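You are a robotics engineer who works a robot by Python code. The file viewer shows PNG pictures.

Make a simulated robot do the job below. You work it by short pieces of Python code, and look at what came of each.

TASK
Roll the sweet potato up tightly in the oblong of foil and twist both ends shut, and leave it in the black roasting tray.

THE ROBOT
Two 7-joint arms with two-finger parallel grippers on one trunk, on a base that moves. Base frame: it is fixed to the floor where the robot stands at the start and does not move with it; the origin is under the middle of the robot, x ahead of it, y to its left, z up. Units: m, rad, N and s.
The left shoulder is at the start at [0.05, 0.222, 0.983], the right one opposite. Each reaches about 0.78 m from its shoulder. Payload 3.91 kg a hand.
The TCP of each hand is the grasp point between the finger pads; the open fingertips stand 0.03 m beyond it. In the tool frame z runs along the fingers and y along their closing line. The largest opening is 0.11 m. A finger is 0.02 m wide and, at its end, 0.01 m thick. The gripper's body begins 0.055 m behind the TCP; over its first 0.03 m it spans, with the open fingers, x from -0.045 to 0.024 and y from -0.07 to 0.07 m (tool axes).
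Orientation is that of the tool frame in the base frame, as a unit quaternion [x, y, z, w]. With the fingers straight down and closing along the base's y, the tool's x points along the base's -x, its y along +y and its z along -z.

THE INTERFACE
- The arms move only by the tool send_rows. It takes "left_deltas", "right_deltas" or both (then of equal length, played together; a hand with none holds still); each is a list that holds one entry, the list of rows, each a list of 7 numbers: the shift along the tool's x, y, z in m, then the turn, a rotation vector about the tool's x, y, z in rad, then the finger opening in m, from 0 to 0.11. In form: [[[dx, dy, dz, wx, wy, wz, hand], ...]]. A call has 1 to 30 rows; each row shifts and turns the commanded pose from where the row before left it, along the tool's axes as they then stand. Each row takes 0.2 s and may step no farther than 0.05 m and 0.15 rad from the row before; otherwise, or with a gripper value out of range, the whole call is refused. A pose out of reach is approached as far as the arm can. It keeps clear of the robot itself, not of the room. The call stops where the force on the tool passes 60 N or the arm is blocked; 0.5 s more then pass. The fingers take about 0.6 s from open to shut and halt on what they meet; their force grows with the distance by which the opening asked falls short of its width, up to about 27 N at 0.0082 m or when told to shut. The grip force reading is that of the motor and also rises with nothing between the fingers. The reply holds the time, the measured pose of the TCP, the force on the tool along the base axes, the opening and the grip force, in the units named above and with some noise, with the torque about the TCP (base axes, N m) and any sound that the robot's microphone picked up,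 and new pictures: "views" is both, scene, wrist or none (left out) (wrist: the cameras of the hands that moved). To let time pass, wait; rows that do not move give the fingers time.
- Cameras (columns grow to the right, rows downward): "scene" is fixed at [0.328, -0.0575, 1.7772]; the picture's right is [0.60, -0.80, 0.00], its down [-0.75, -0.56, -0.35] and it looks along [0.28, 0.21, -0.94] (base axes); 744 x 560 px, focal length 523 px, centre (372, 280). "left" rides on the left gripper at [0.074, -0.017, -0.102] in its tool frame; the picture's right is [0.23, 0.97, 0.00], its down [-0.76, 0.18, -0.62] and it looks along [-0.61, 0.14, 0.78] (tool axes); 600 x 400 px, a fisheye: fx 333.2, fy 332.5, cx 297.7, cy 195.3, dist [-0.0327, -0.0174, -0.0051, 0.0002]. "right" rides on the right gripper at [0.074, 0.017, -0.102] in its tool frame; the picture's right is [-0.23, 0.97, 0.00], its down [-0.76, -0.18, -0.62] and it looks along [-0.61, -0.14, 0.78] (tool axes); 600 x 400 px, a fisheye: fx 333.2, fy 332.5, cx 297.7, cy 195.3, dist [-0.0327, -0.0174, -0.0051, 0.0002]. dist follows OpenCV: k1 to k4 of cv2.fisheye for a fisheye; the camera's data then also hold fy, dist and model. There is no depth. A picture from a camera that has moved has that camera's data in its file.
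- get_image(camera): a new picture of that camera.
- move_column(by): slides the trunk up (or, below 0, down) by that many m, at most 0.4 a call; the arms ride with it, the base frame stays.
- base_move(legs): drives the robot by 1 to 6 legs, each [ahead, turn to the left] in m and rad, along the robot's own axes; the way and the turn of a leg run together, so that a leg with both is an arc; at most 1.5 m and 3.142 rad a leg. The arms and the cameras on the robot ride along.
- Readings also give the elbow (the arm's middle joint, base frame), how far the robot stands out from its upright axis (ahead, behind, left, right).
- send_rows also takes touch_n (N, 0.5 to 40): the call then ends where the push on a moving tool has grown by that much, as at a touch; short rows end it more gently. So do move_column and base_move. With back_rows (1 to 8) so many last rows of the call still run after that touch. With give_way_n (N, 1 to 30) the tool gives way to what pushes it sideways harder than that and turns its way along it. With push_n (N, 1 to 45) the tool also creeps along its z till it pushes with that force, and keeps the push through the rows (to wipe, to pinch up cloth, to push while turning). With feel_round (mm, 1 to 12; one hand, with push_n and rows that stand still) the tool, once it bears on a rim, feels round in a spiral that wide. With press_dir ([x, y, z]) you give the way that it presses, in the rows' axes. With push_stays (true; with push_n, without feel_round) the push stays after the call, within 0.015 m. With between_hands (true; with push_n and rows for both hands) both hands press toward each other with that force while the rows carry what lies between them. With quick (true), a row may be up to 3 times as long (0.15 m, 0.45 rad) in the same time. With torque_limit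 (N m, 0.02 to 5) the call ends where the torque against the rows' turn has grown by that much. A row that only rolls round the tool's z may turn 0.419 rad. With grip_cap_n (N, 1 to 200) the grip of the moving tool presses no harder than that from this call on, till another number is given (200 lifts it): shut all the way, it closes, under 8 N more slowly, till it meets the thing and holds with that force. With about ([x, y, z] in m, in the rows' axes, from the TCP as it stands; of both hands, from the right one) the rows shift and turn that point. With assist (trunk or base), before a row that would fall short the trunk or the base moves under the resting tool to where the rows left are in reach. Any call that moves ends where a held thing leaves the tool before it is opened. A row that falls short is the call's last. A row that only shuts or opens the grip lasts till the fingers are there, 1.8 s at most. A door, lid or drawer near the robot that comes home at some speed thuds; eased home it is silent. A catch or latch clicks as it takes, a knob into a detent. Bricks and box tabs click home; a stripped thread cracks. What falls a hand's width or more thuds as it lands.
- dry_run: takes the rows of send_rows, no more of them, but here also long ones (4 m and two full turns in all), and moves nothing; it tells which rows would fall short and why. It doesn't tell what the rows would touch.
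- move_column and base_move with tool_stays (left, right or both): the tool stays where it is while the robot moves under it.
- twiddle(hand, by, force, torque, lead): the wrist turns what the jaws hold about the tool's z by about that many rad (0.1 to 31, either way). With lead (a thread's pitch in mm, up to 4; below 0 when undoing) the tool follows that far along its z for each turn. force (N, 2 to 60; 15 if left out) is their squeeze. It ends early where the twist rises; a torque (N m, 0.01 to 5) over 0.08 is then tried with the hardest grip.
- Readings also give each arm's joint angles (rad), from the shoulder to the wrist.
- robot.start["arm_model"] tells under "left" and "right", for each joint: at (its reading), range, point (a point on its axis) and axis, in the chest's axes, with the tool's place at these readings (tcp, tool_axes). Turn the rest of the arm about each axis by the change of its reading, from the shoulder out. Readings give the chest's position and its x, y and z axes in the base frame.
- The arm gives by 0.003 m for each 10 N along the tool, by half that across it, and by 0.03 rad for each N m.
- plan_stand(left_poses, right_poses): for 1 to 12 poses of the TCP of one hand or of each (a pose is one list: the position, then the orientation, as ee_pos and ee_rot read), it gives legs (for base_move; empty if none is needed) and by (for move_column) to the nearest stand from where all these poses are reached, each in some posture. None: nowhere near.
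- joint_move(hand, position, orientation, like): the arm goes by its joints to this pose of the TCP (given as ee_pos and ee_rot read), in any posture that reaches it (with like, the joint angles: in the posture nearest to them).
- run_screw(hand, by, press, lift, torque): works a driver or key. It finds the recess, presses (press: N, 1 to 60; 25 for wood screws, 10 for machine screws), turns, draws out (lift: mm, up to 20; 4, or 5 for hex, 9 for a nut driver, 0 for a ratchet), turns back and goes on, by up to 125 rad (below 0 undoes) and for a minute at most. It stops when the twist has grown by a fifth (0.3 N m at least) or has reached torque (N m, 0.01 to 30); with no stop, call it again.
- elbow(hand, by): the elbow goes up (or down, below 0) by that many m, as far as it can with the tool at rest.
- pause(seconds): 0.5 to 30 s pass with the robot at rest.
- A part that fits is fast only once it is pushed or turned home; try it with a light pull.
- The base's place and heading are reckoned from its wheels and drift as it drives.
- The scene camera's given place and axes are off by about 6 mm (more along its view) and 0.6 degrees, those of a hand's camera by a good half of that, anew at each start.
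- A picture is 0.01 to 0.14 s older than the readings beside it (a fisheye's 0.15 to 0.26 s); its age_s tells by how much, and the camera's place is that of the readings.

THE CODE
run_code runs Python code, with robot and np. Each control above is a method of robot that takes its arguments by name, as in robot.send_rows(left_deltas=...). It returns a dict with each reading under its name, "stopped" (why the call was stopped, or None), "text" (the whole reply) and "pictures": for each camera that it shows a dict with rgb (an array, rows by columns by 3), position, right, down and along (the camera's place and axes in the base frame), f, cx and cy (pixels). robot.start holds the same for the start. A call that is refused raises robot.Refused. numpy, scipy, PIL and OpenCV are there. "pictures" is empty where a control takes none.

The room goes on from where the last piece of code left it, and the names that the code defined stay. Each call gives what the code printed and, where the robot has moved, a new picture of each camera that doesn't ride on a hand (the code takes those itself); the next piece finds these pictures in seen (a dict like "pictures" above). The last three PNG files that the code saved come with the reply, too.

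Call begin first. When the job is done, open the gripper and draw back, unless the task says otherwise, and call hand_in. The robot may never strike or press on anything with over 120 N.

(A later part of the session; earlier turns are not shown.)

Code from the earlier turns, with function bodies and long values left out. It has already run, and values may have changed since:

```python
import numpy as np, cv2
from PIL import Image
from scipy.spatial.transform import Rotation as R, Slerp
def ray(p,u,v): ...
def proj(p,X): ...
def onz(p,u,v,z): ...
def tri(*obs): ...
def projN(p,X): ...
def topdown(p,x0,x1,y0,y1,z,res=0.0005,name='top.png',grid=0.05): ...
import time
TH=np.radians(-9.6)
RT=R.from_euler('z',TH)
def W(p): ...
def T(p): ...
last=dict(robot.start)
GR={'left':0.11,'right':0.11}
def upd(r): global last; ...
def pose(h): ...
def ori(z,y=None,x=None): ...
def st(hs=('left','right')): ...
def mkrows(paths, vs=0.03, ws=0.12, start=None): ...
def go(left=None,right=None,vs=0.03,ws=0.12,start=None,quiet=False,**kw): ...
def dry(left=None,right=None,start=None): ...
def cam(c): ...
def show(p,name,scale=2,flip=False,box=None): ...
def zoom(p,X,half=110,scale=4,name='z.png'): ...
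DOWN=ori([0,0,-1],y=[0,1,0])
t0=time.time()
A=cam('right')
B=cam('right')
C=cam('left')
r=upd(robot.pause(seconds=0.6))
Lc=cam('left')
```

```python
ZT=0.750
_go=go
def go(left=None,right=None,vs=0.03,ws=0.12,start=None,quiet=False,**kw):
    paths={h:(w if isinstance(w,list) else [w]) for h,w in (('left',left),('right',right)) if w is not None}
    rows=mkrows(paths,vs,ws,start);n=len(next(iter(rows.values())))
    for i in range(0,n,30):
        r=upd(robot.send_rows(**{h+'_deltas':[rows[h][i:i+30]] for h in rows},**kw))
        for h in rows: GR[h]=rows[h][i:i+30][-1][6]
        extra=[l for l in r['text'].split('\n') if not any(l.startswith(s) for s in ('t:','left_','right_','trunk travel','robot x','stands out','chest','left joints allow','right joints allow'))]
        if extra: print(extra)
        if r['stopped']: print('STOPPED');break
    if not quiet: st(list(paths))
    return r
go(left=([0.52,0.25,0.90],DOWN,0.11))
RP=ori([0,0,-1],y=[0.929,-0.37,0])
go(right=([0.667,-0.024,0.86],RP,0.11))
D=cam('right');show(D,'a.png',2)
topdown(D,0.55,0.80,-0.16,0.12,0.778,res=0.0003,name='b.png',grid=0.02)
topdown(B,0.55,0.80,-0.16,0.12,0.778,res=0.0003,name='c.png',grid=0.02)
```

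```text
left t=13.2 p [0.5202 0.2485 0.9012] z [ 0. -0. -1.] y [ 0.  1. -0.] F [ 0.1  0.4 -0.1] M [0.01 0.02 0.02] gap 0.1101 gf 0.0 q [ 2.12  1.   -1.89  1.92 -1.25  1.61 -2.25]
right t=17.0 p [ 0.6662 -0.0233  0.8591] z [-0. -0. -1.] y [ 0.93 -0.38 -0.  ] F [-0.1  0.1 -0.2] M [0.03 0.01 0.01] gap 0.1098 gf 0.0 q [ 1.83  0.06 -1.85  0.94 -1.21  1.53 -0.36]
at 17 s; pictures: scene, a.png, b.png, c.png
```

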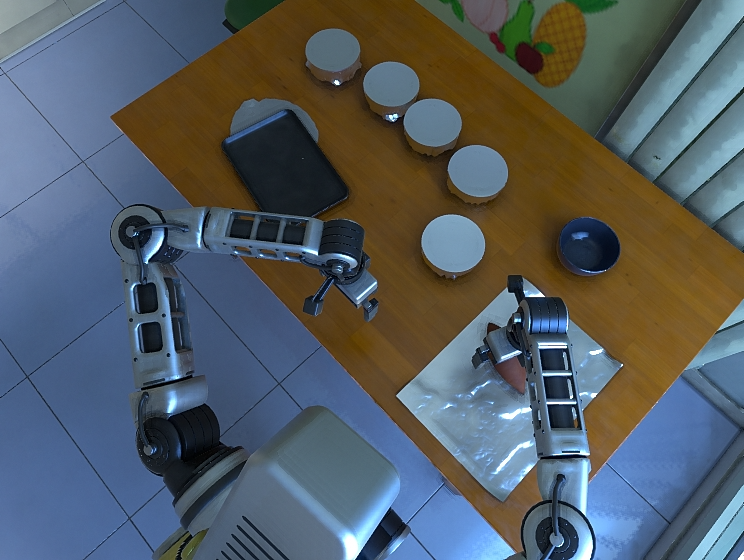

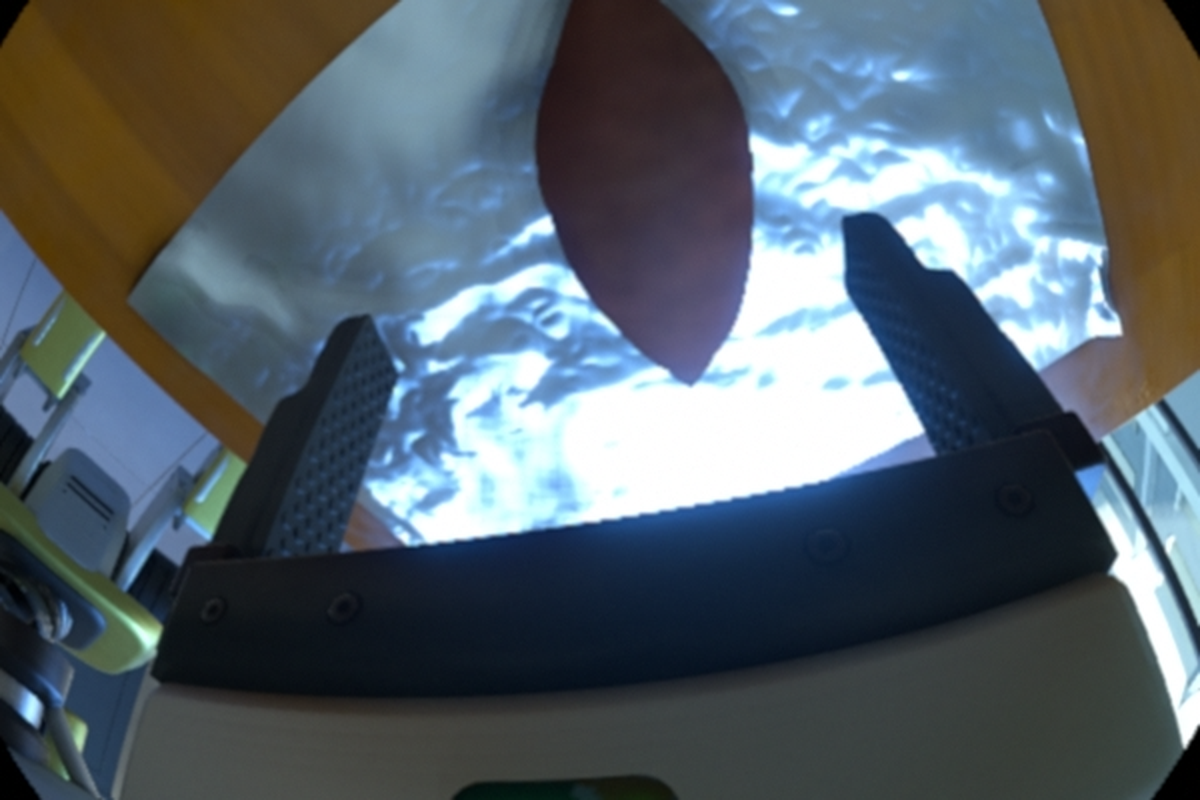

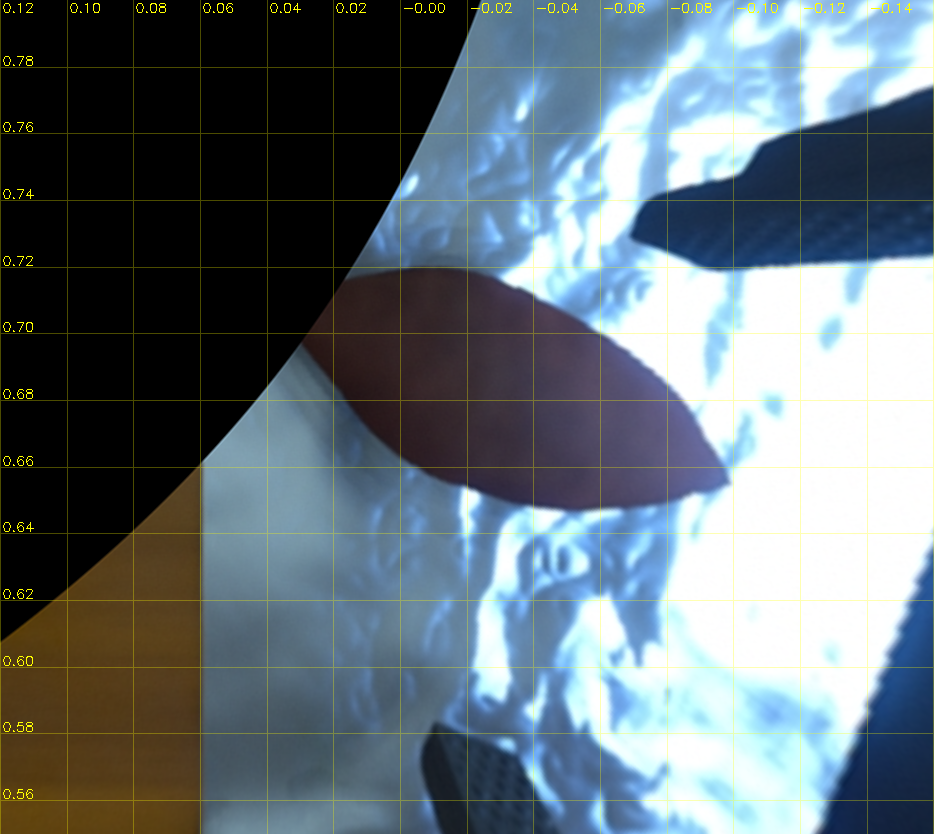

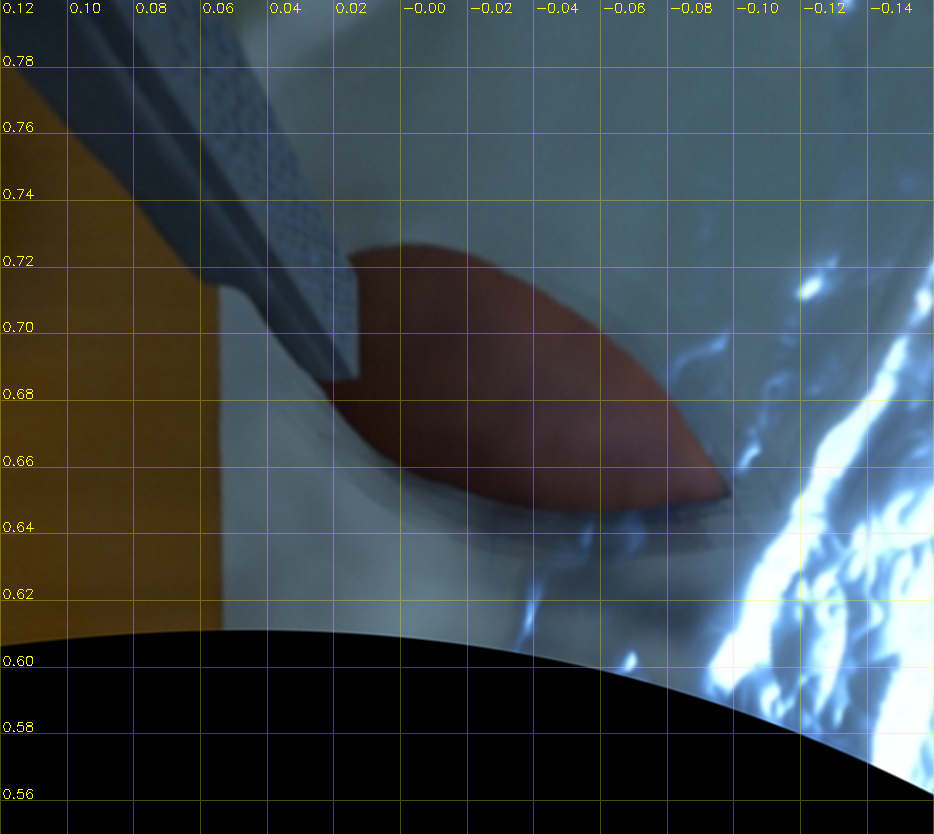

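```python
go(right=[([0.682,-0.028,0.85],RP,0.09),([0.682,-0.028,0.795],RP,0.09)],vs=0.015)
go(right=[(None,None,0.0)],grip_cap_n=15)
E=cam('right');show(E,'a.png',1.5)
r=upd(robot.pause(seconds=0.6));st(['right'])
go(right=[([0.682,-0.028,0.90],RP,0.0)],vs=0.015)
r=upd(robot.pause(seconds=1.0));st(['right'])
E2=cam('right');show(E2,'b.png',1.5)
```

```text
right t=18.6 p [ 0.6828 -0.0301  0.7971] z [ 0.  0. -1.] y [ 0.93 -0.37  0.  ] F [-0.2 -0.1  0. ] M [ 0.01  0.   -0.03] gap 0.09 gf 0.1 q [ 1.71  0.04 -1.88  0.86 -1.27  1.43 -0.42]
right t=20.2 p [ 0.6832 -0.0307  0.7981] z [ 0.  0. -1.] y [ 0.93 -0.37  0.  ] F [-0.1 -0.1 -0.5] M [ 0.01 -0.01 -0.01] gap 0.064 gf 16.3 q [ 1.71  0.04 -1.88  0.86 -1.27  1.43 -0.42]
right t=20.8 p [ 0.6832 -0.0307  0.7981] z [ 0.  0. -1.] y [ 0.93 -0.37  0.  ] F [ 0.4 -0.4 -0.8] M [ 0.02 -0.03  0.02] gap 0.064 gf 15.9 q [ 1.71  0.04 -1.88  0.86 -1.27  1.43 -0.42]
right t=22.6 p [ 0.6814 -0.0277  0.8991] z [ 0.  0. -1.] y [ 0.93 -0.37  0.  ] F [-0.7 -0.  -2.2] M [-0.02  0.03 -0.01] gap 0.064 gf 16.0 q [ 1.86  0.   -1.8   0.76 -1.21  1.62 -0.47]
right t=23.8 p [ 0.6813 -0.0281  0.8986] z [ 0.  0. -1.] y [ 0.93 -0.37  0.  ] F [ 0.9  0.3 -1.2] M [ 0.   -0.01  0.02] gap 0.064 gf 16.3 q [ 1.86  0.   -1.8   0.76 -1.21  1.62 -0.46]
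at 24 s; pictures: scene, a.png, b.png
```

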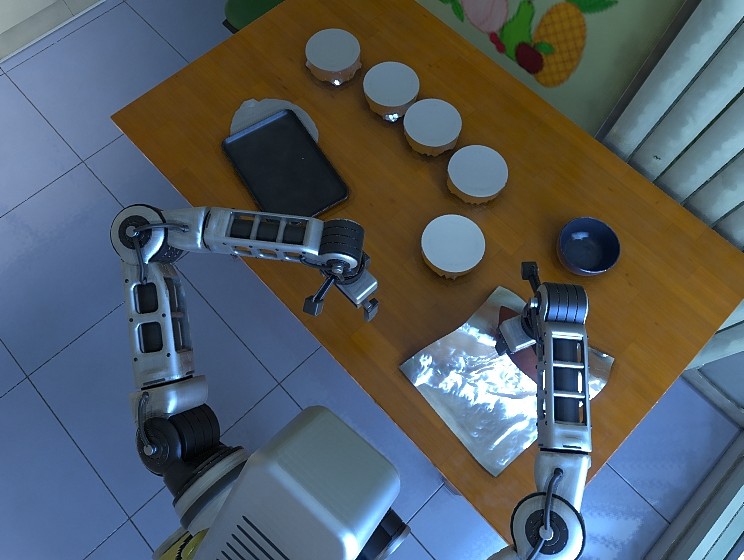

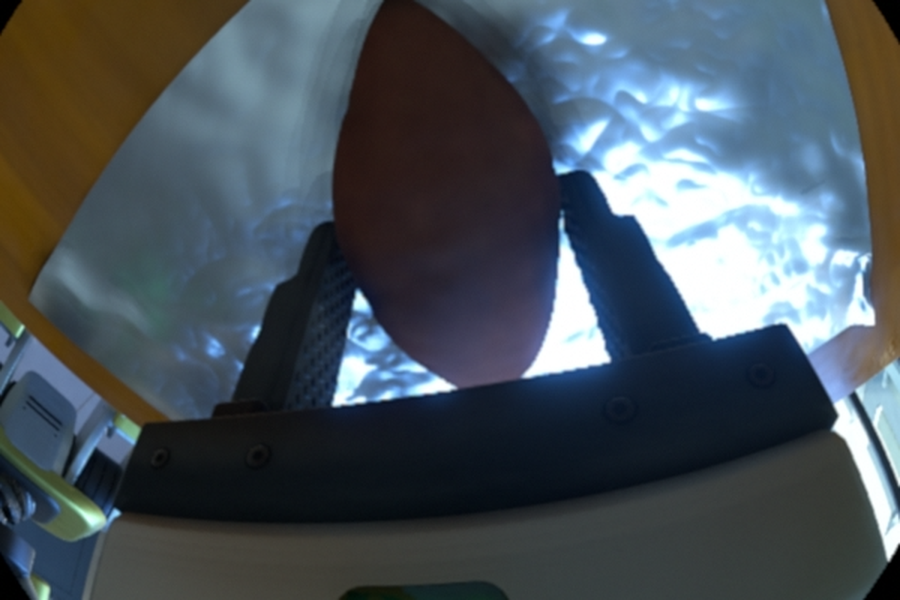

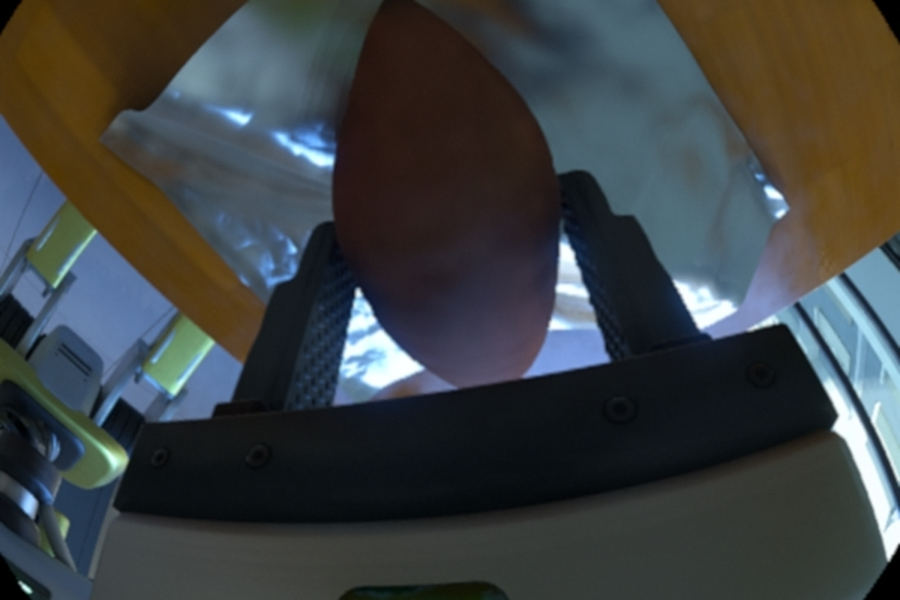

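```python
def lookrot(h,along,up=(0,0,1),inv=True):
    # rotation of the tool so that its camera looks along 'along'; inv: picture upside down (body on top)
    rt={'left':[0.2276,0.9738,0],'right':[-0.2276,0.9738,0]}[h]; al={'left':[-0.607,0.141,0.782],'right':[-0.607,-0.141,0.782]}[h]
    rt=np.array(rt);al=np.array(al);al/=np.linalg.norm(al);rt=rt-al*(rt@al);rt/=np.linalg.norm(rt);dn=np.cross(al,rt)
    a=np.array(along,float);a/=np.linalg.norm(a);d=np.array(up,float)*(1 if inv else -1);d=d-a*(d@a);d/=np.linalg.norm(d);r_=np.cross(d,a)
    return R.from_matrix(np.stack([r_,d,a],1)@np.stack([rt,dn,al],1).T)
CAMP={'left':np.array([0.074,-0.017,-0.102]),'right':np.array([0.074,0.017,-0.102])}
def lookpose(h,eye,target,up=(0,0,1),inv=True):
    r=lookrot(h,np.array(target)-np.array(eye),up,inv);return np.array(eye)-r.apply(CAMP[h]),r
p,r=lookpose('left',[0.50,0.25,0.90],[0.68,-0.03,0.85])
print(p,r.as_matrix())
go(left=(p,r,0.11))
A=cam('left');show(A,'a.png',2,flip=True)
Sx=cam('scene');zoom(Sx,[0.66,-0.06,0.8],name='b.png',half=130)
```

```text
[0.5675 0.1447 0.877 ] [[-0.1948  0.9089  0.3687]
 [ 0.7229  0.3871 -0.5723]
 [-0.6629  0.1551 -0.7325]]
['left hand out of reach, approached as far as the arm can: row 10 (row 10: joint 7 at its end (1 is at the shoulder); short by 0.009 m and 0.105 rad)']
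left t=26.3 p [0.5548 0.1719 0.8823] z [ 0.37 -0.4  -0.84] y [0.78 0.63 0.04] F [-0.1 -0.3 -0.2] M [-0.05 -0.01  0.  ] gap 0.1101 gf 0.1 q [ 1.62  1.11 -1.41  2.11 -1.55  1.16 -3.02]
zoom box (389, 242, 649, 502) scale 4
at 26 s; pictures: scene, a.png, b.png
```

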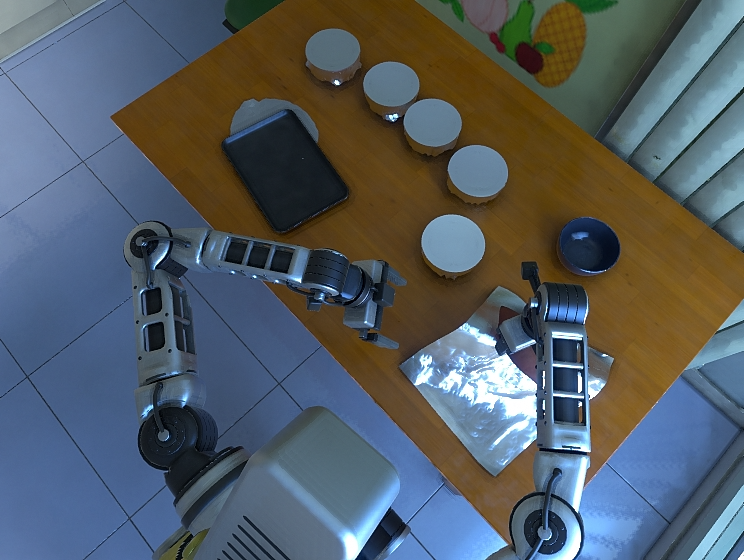

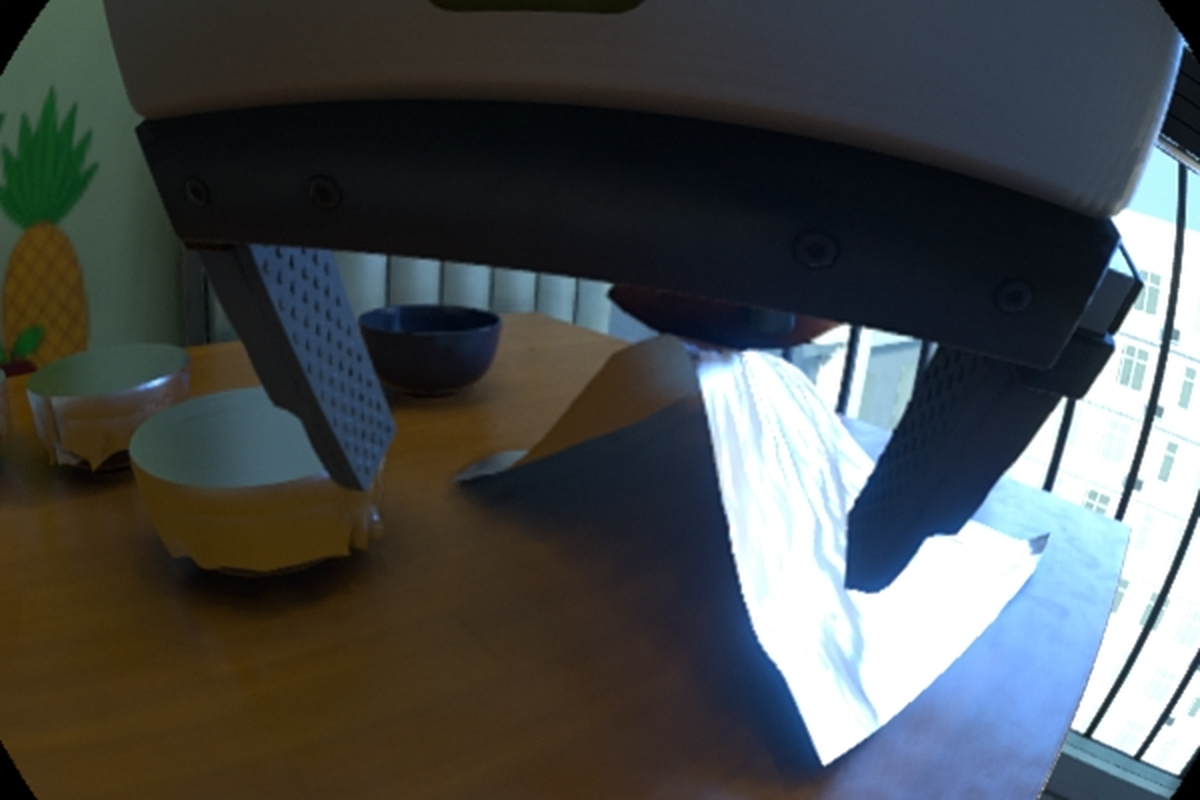

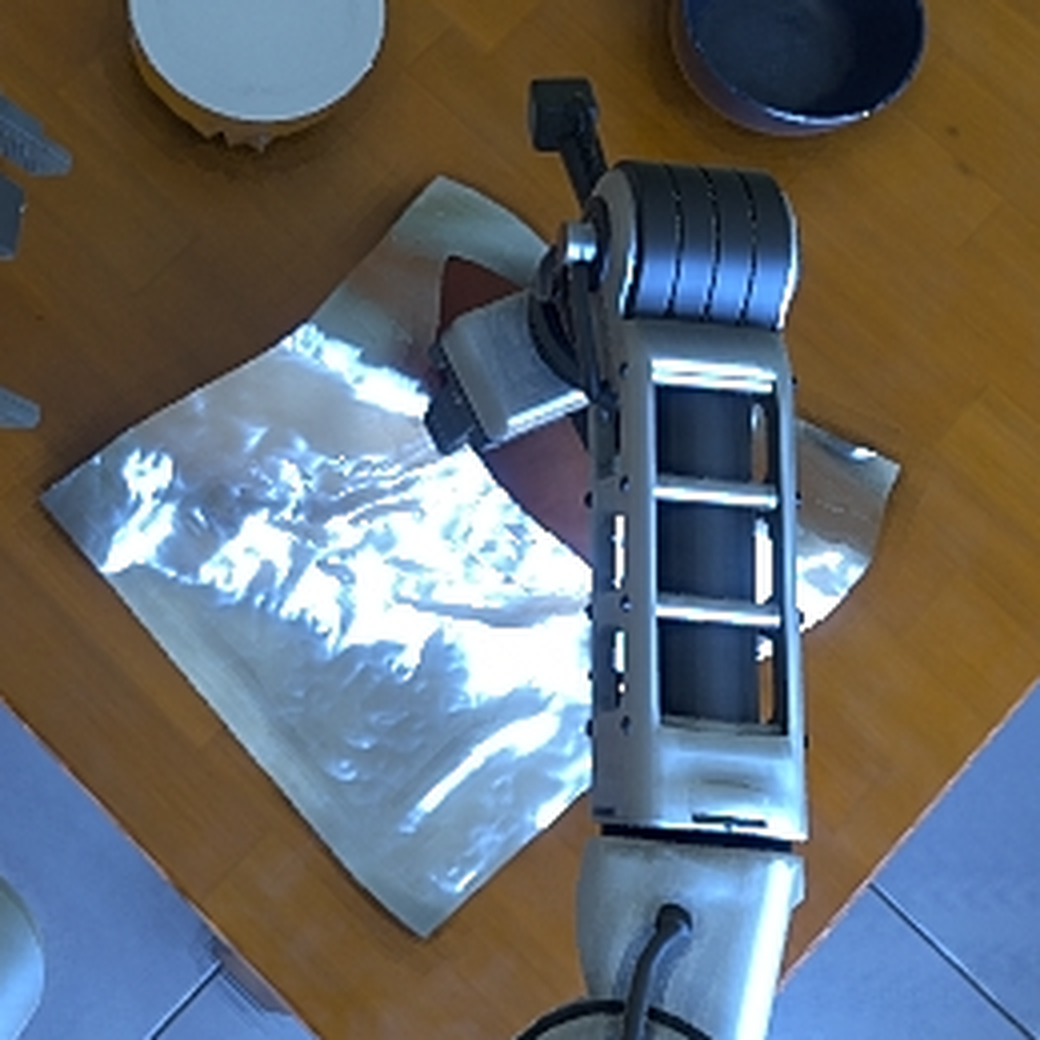

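```python
p,r=pose('left')
r2=r*R.from_rotvec([0,-0.35,0])
print(r2.as_matrix())
go(left=([0.585,0.13,0.86],r2,0.11))
A=cam('left');show(A,'a.png',2,flip=True)
u,v=proj(A,[0.682,-0.028,0.85]);u=int(u);v=int(v)
show(A,'b.png',5,flip=True,box=(u-110,v-80,u+110,v+80))
```

```text
[[-0.3556  0.7765  0.5202]
 [ 0.4855  0.6291 -0.607 ]
 [-0.7986  0.0367 -0.6007]]
left t=27.4 p [0.5838 0.1294 0.8602] z [ 0.52 -0.61 -0.6 ] y [0.78 0.63 0.04] F [-0.6 -0.5 -0.9] M [-0.01 -0.01 -0.01] gap 0.1101 gf 0.1 q [ 1.42  1.11 -1.42  2.13 -1.81  0.7  -2.95]
at 27 s; pictures: scene, a.png, b.png
```

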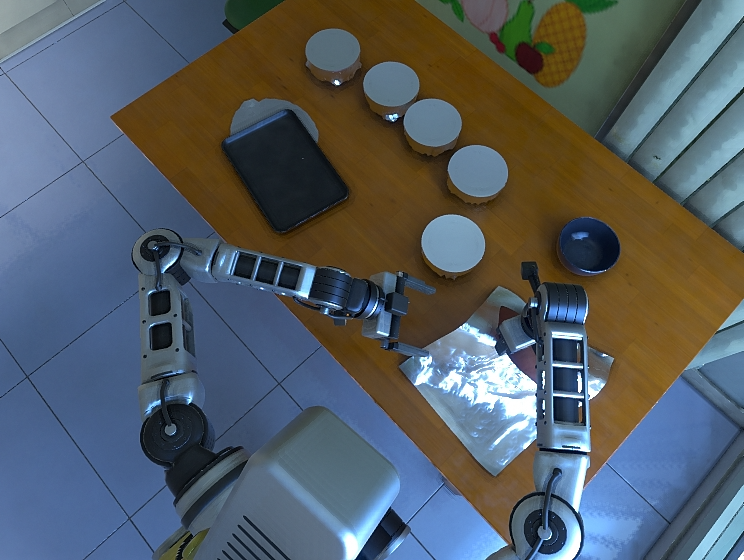

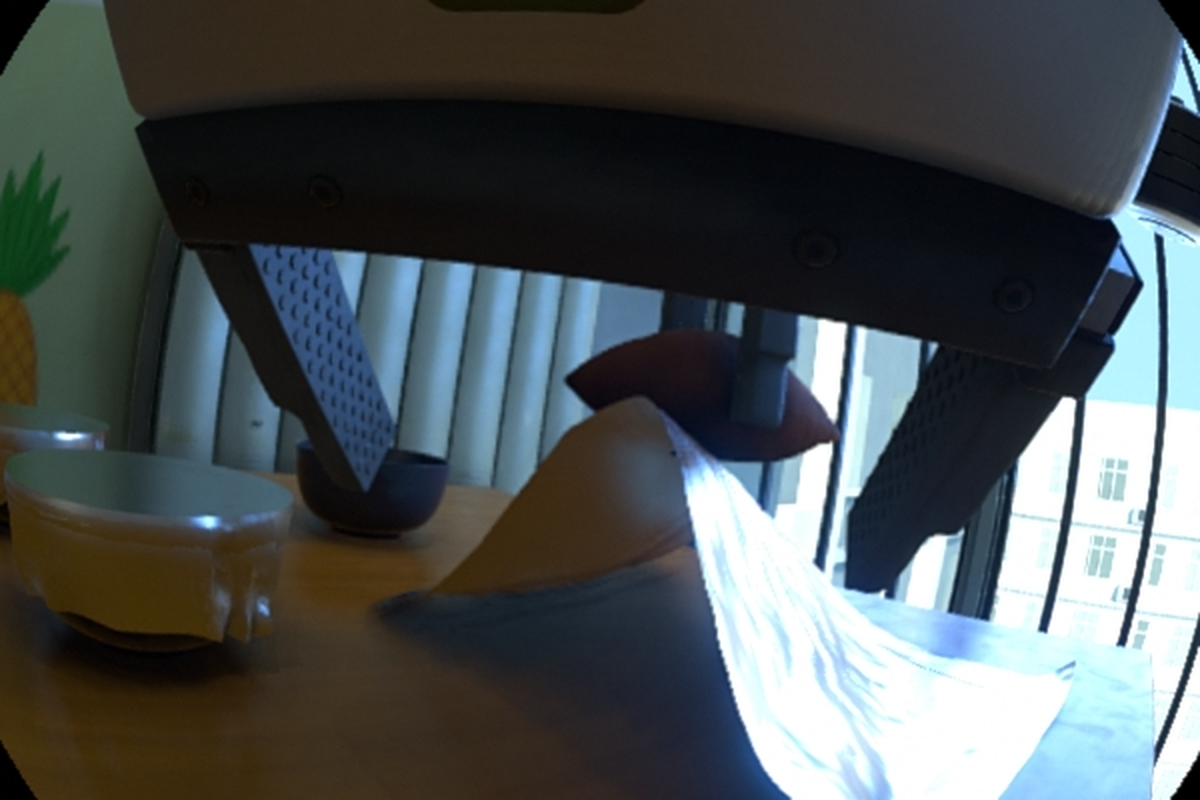

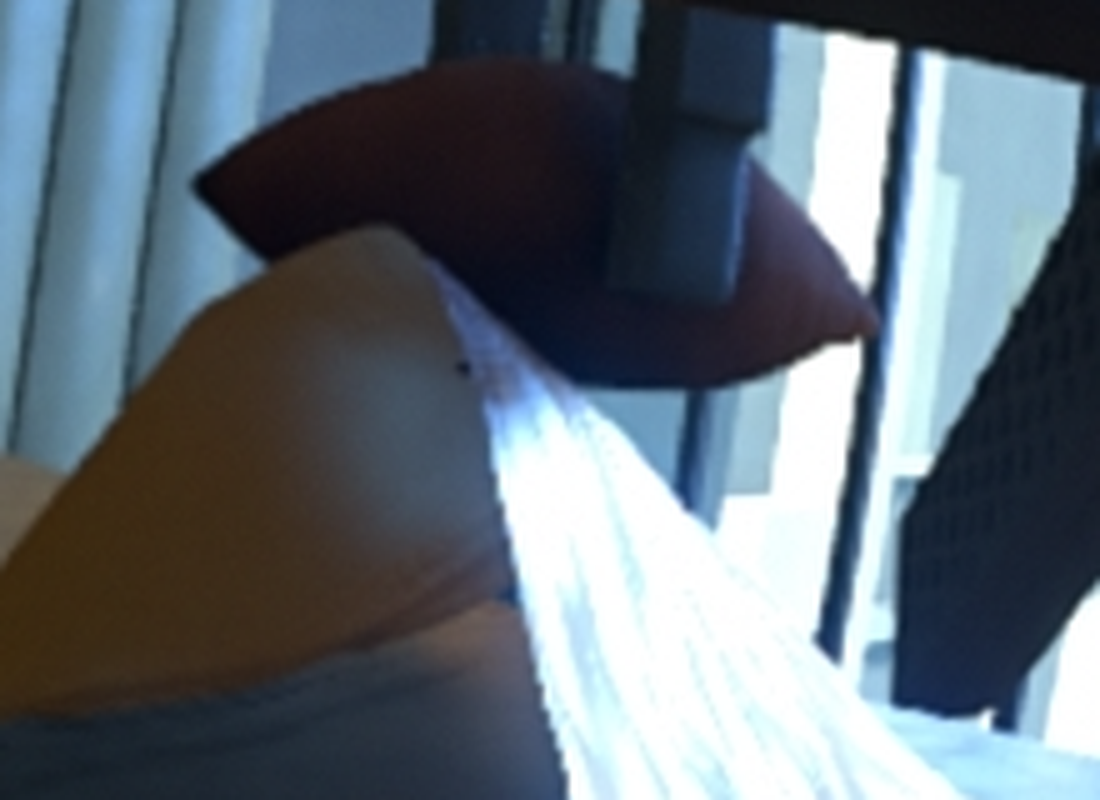

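```python
p,r=pose('left')
go(left=([0.53,0.20,0.87],r,0.11))
def yaw(a): return R.from_euler('z',a,degrees=True)
go(right=([0.66,-0.028,0.87],yaw(21.8)*RP,0.0),vs=0.008,ws=0.05)
A=cam('left');show(A,'a.png',2,flip=True)
Sx=cam('scene');zoom(Sx,[0.66,-0.06,0.8],name='b.png',half=130)
```

```text
['left hand out of reach, approached as far as the arm can: row 2 (row 2: joint 7 at its end (1 is at the shoulder); short by 0.017 m and 0.0 rad)']
left t=29.1 p [0.5595 0.1665 0.8662] z [ 0.52 -0.61 -0.6 ] y [0.78 0.63 0.05] F [ 0.2  1.  -0.5] M [ 0.05 -0.04  0.  ] gap 0.1101 gf 0.0 q [ 2.24  1.19 -2.35  2.22 -1.61  0.39 -3.02]
right t=31.0 p [ 0.658  -0.0273  0.87  ] z [ 0. -0. -1.] y [1. 0. 0.] F [-0.5  0.7 -2. ] M [0.02 0.02 0.02] gap 0.064 gf 16.0 q [ 1.85  0.1  -1.81  1.   -1.23  1.55 -0.71]
zoom box (389, 242, 649, 502) scale 4
at 31 s; pictures: scene, a.png, b.png
```

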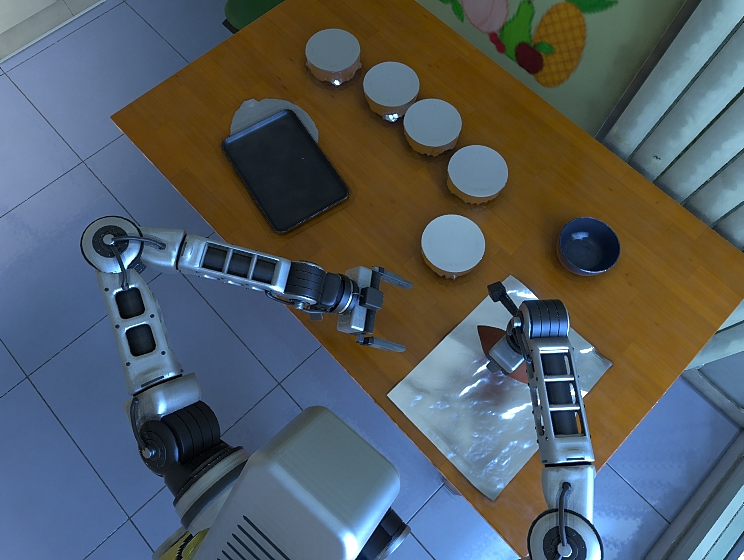

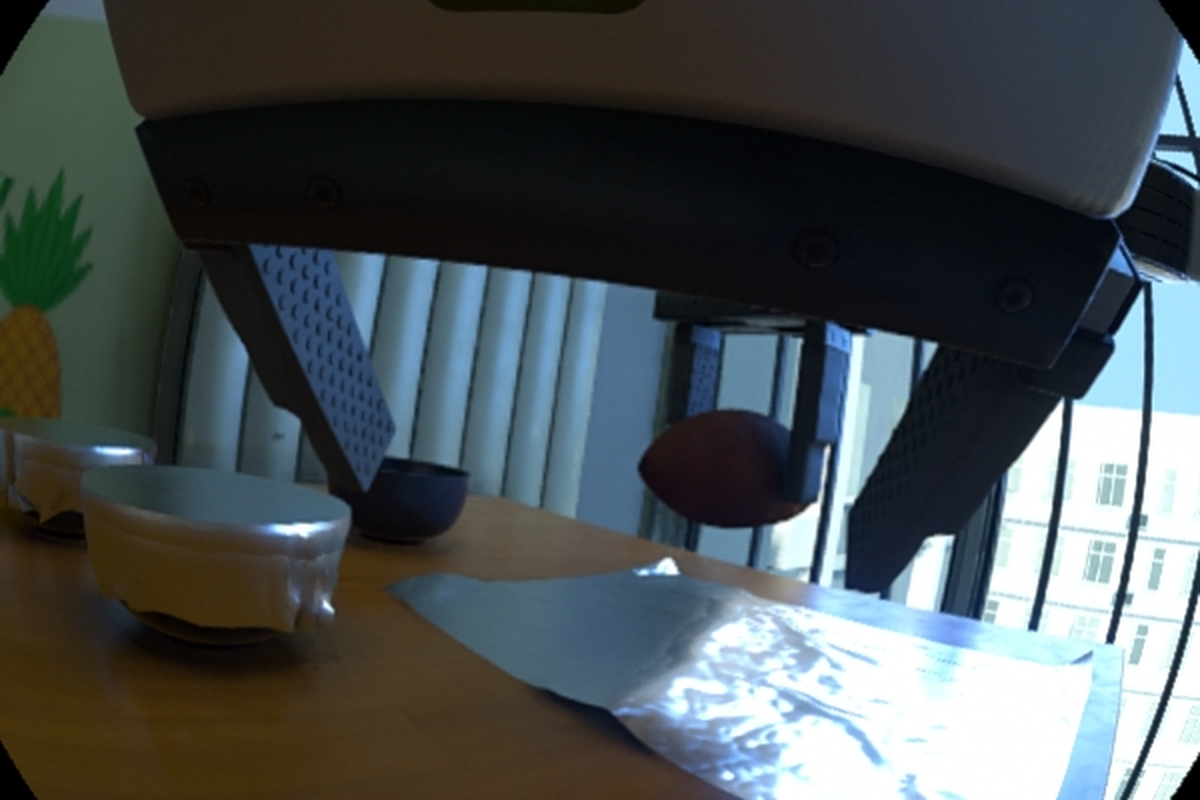

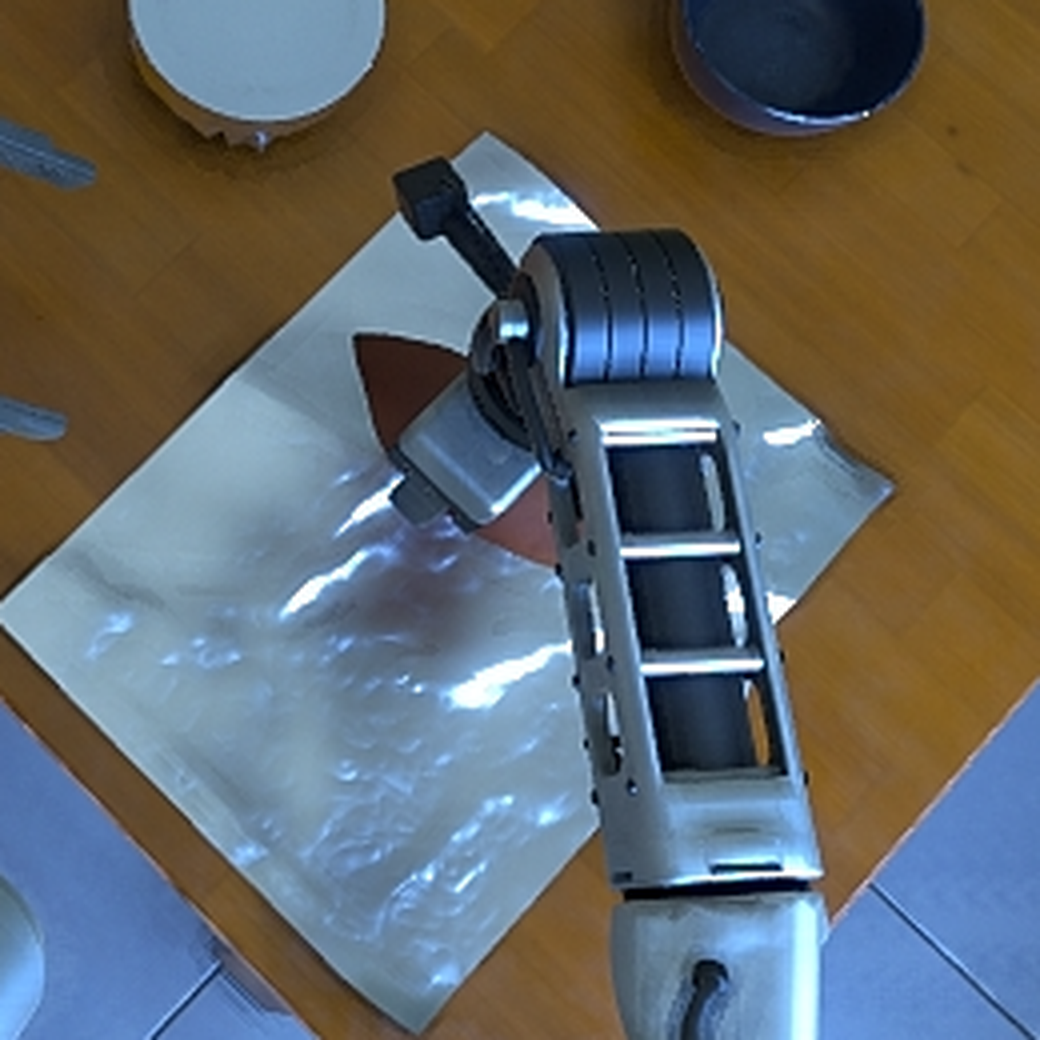

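```python
RV=ori([0,0,-1],y=[1,0,0])
go(right=([0.62,-0.27,0.97],RV,0.0))
go(left=[([0.53,0.12,0.93],DOWN,0.11),([0.48,0.0,0.97],DOWN,0.11)])
A=cam('left');Sx=cam('scene')
topdown(A,0.38,0.90,-0.33,0.30,0.75,res=0.0006,name='a.png')
topdown(Sx,0.38,0.90,-0.33,0.30,0.75,res=0.0006,name='b.png')
```

```text
right t=33.2 p [ 0.622  -0.2715  0.9715] z [-0.    0.01 -1.  ] y [ 1.  0. -0.] F [ 0.2  0.4 -2. ] M [ 0.01 -0.03 -0.01] gap 0.064 gf 16.1 q [ 2.07  0.73 -1.78  1.3  -1.24  1.78 -1.  ]
left t=36.9 p [ 0.479  -0.0037  0.9694] z [ 0.  0. -1.] y [-0.01  1.    0.  ] F [0.4 0.8 0. ] M [-0.01  0.03  0.01] gap 0.1101 gf 0.1 q [ 2.38  0.21 -1.91  1.68 -0.79  1.4  -1.87]
at 37 s; pictures: scene, a.png, b.png
```

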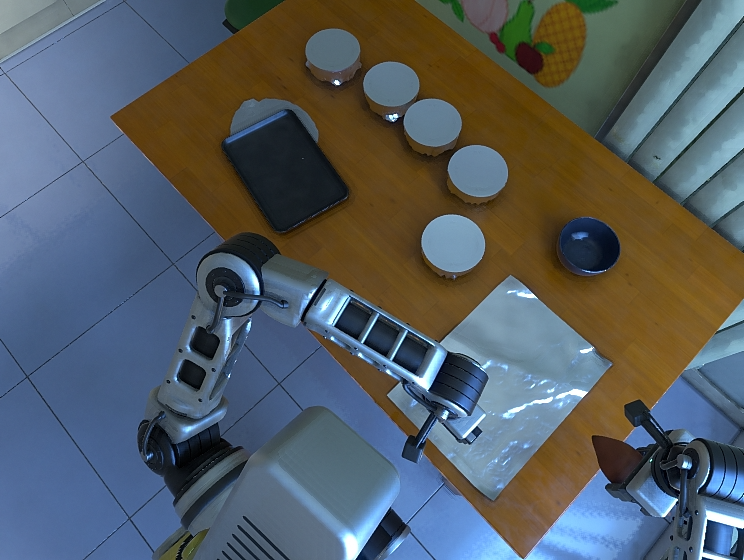

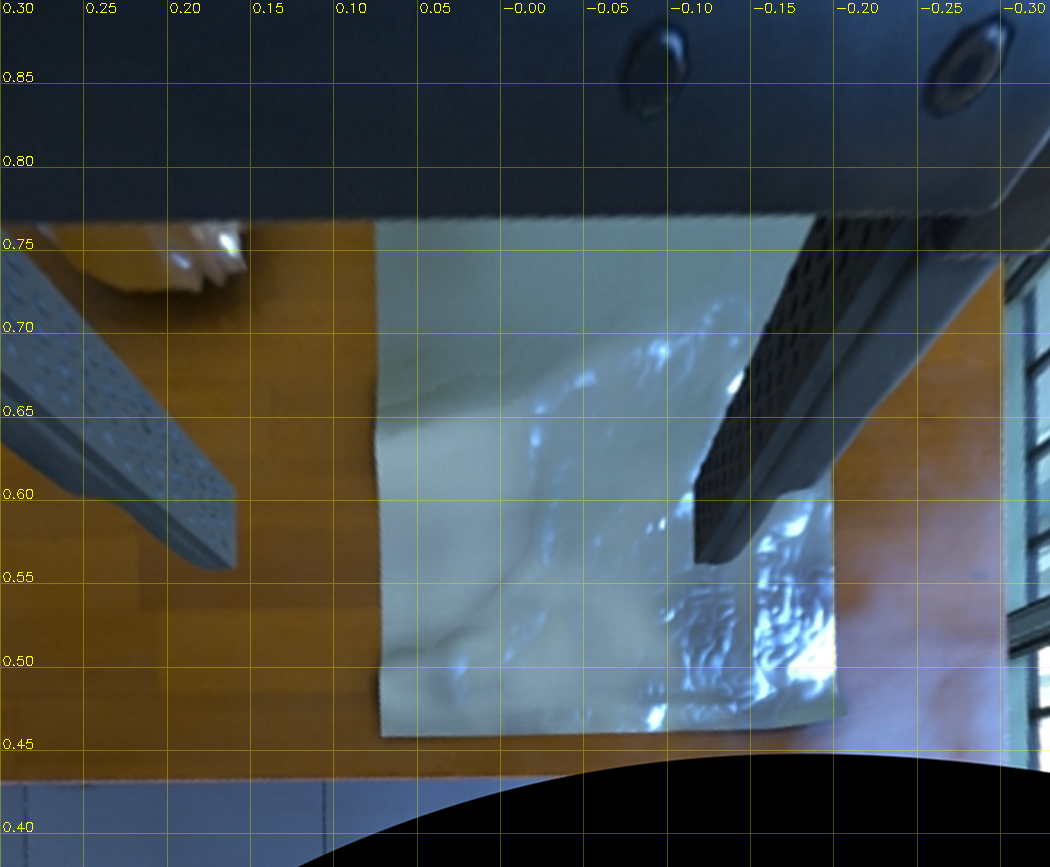

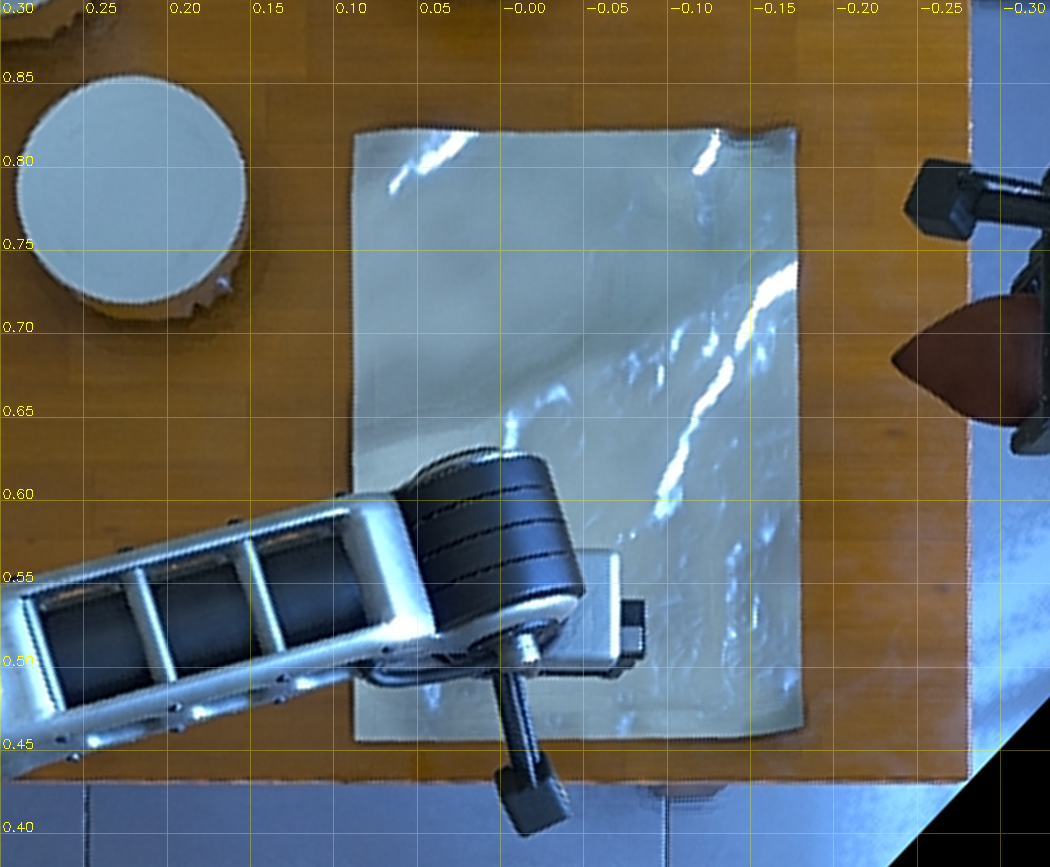

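```python
def tool2w(h,x):
    p,r=pose(h);return p+r.apply(x)
def marks(p,pts,name,scale=3,box=None,flip=False):
    im=Image.fromarray(p['rgb'])
    if box: im=im.crop(box)
    o=np.array(box[:2]) if box else np.zeros(2)
    im=np.array(im.resize((im.width*scale,im.height*scale),Image.LANCZOS))
    for X in pts:
        q=(proj(p,X)-o+0.5)*scale
        cv2.circle(im,(int(q[0]),int(q[1])),3,(255,0,0),-1)
    im=Image.fromarray(im)
    if flip: im=im.rotate(180)
    im.save(name)
A=cam('left')
pts=[tool2w('left',[x,y,0.03]) for x in(-0.01,0.01) for y in (-0.055,0.055)]
print([proj(A,X) for X in pts])
marks(A,pts,'a.png',4,box=(130,70,470,270))
Sx=cam('scene')
pts=[tool2w('left',[0.074,-0.017,-0.102]),tool2w('right',[0.074,0.017,-0.102])]+[tool2w('left',[x,y,-0.055]) for x in(-0.045,0.024) for y in (-0.07,0.07)]
marks(Sx,pts,'b.png',3,box=(370,330,744,560))
pts=[tool2w('right',[x,y,0.03]) for x in(-0.01,0.01) for y in (-0.055,0.055)]
Bc=cam('right');Bc['rgb']=D['rgb']
print([proj(Bc,X) for X in pts])
marks(Bc,pts,'c.png',4,box=(130,70,470,270))
```

```text
[array([177.4166, 144.7042]), array([398.4511, 187.2116]), array([179.3229, 106.3913]), array([414.1817, 154.6937])]
[array([194.2841, 187.232 ]), array([414.1142, 145.1315]), array([178.4945, 155.0607]), array([411.9231, 106.8893])]
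at 37 s; pictures: a.png, b.png, c.png
```

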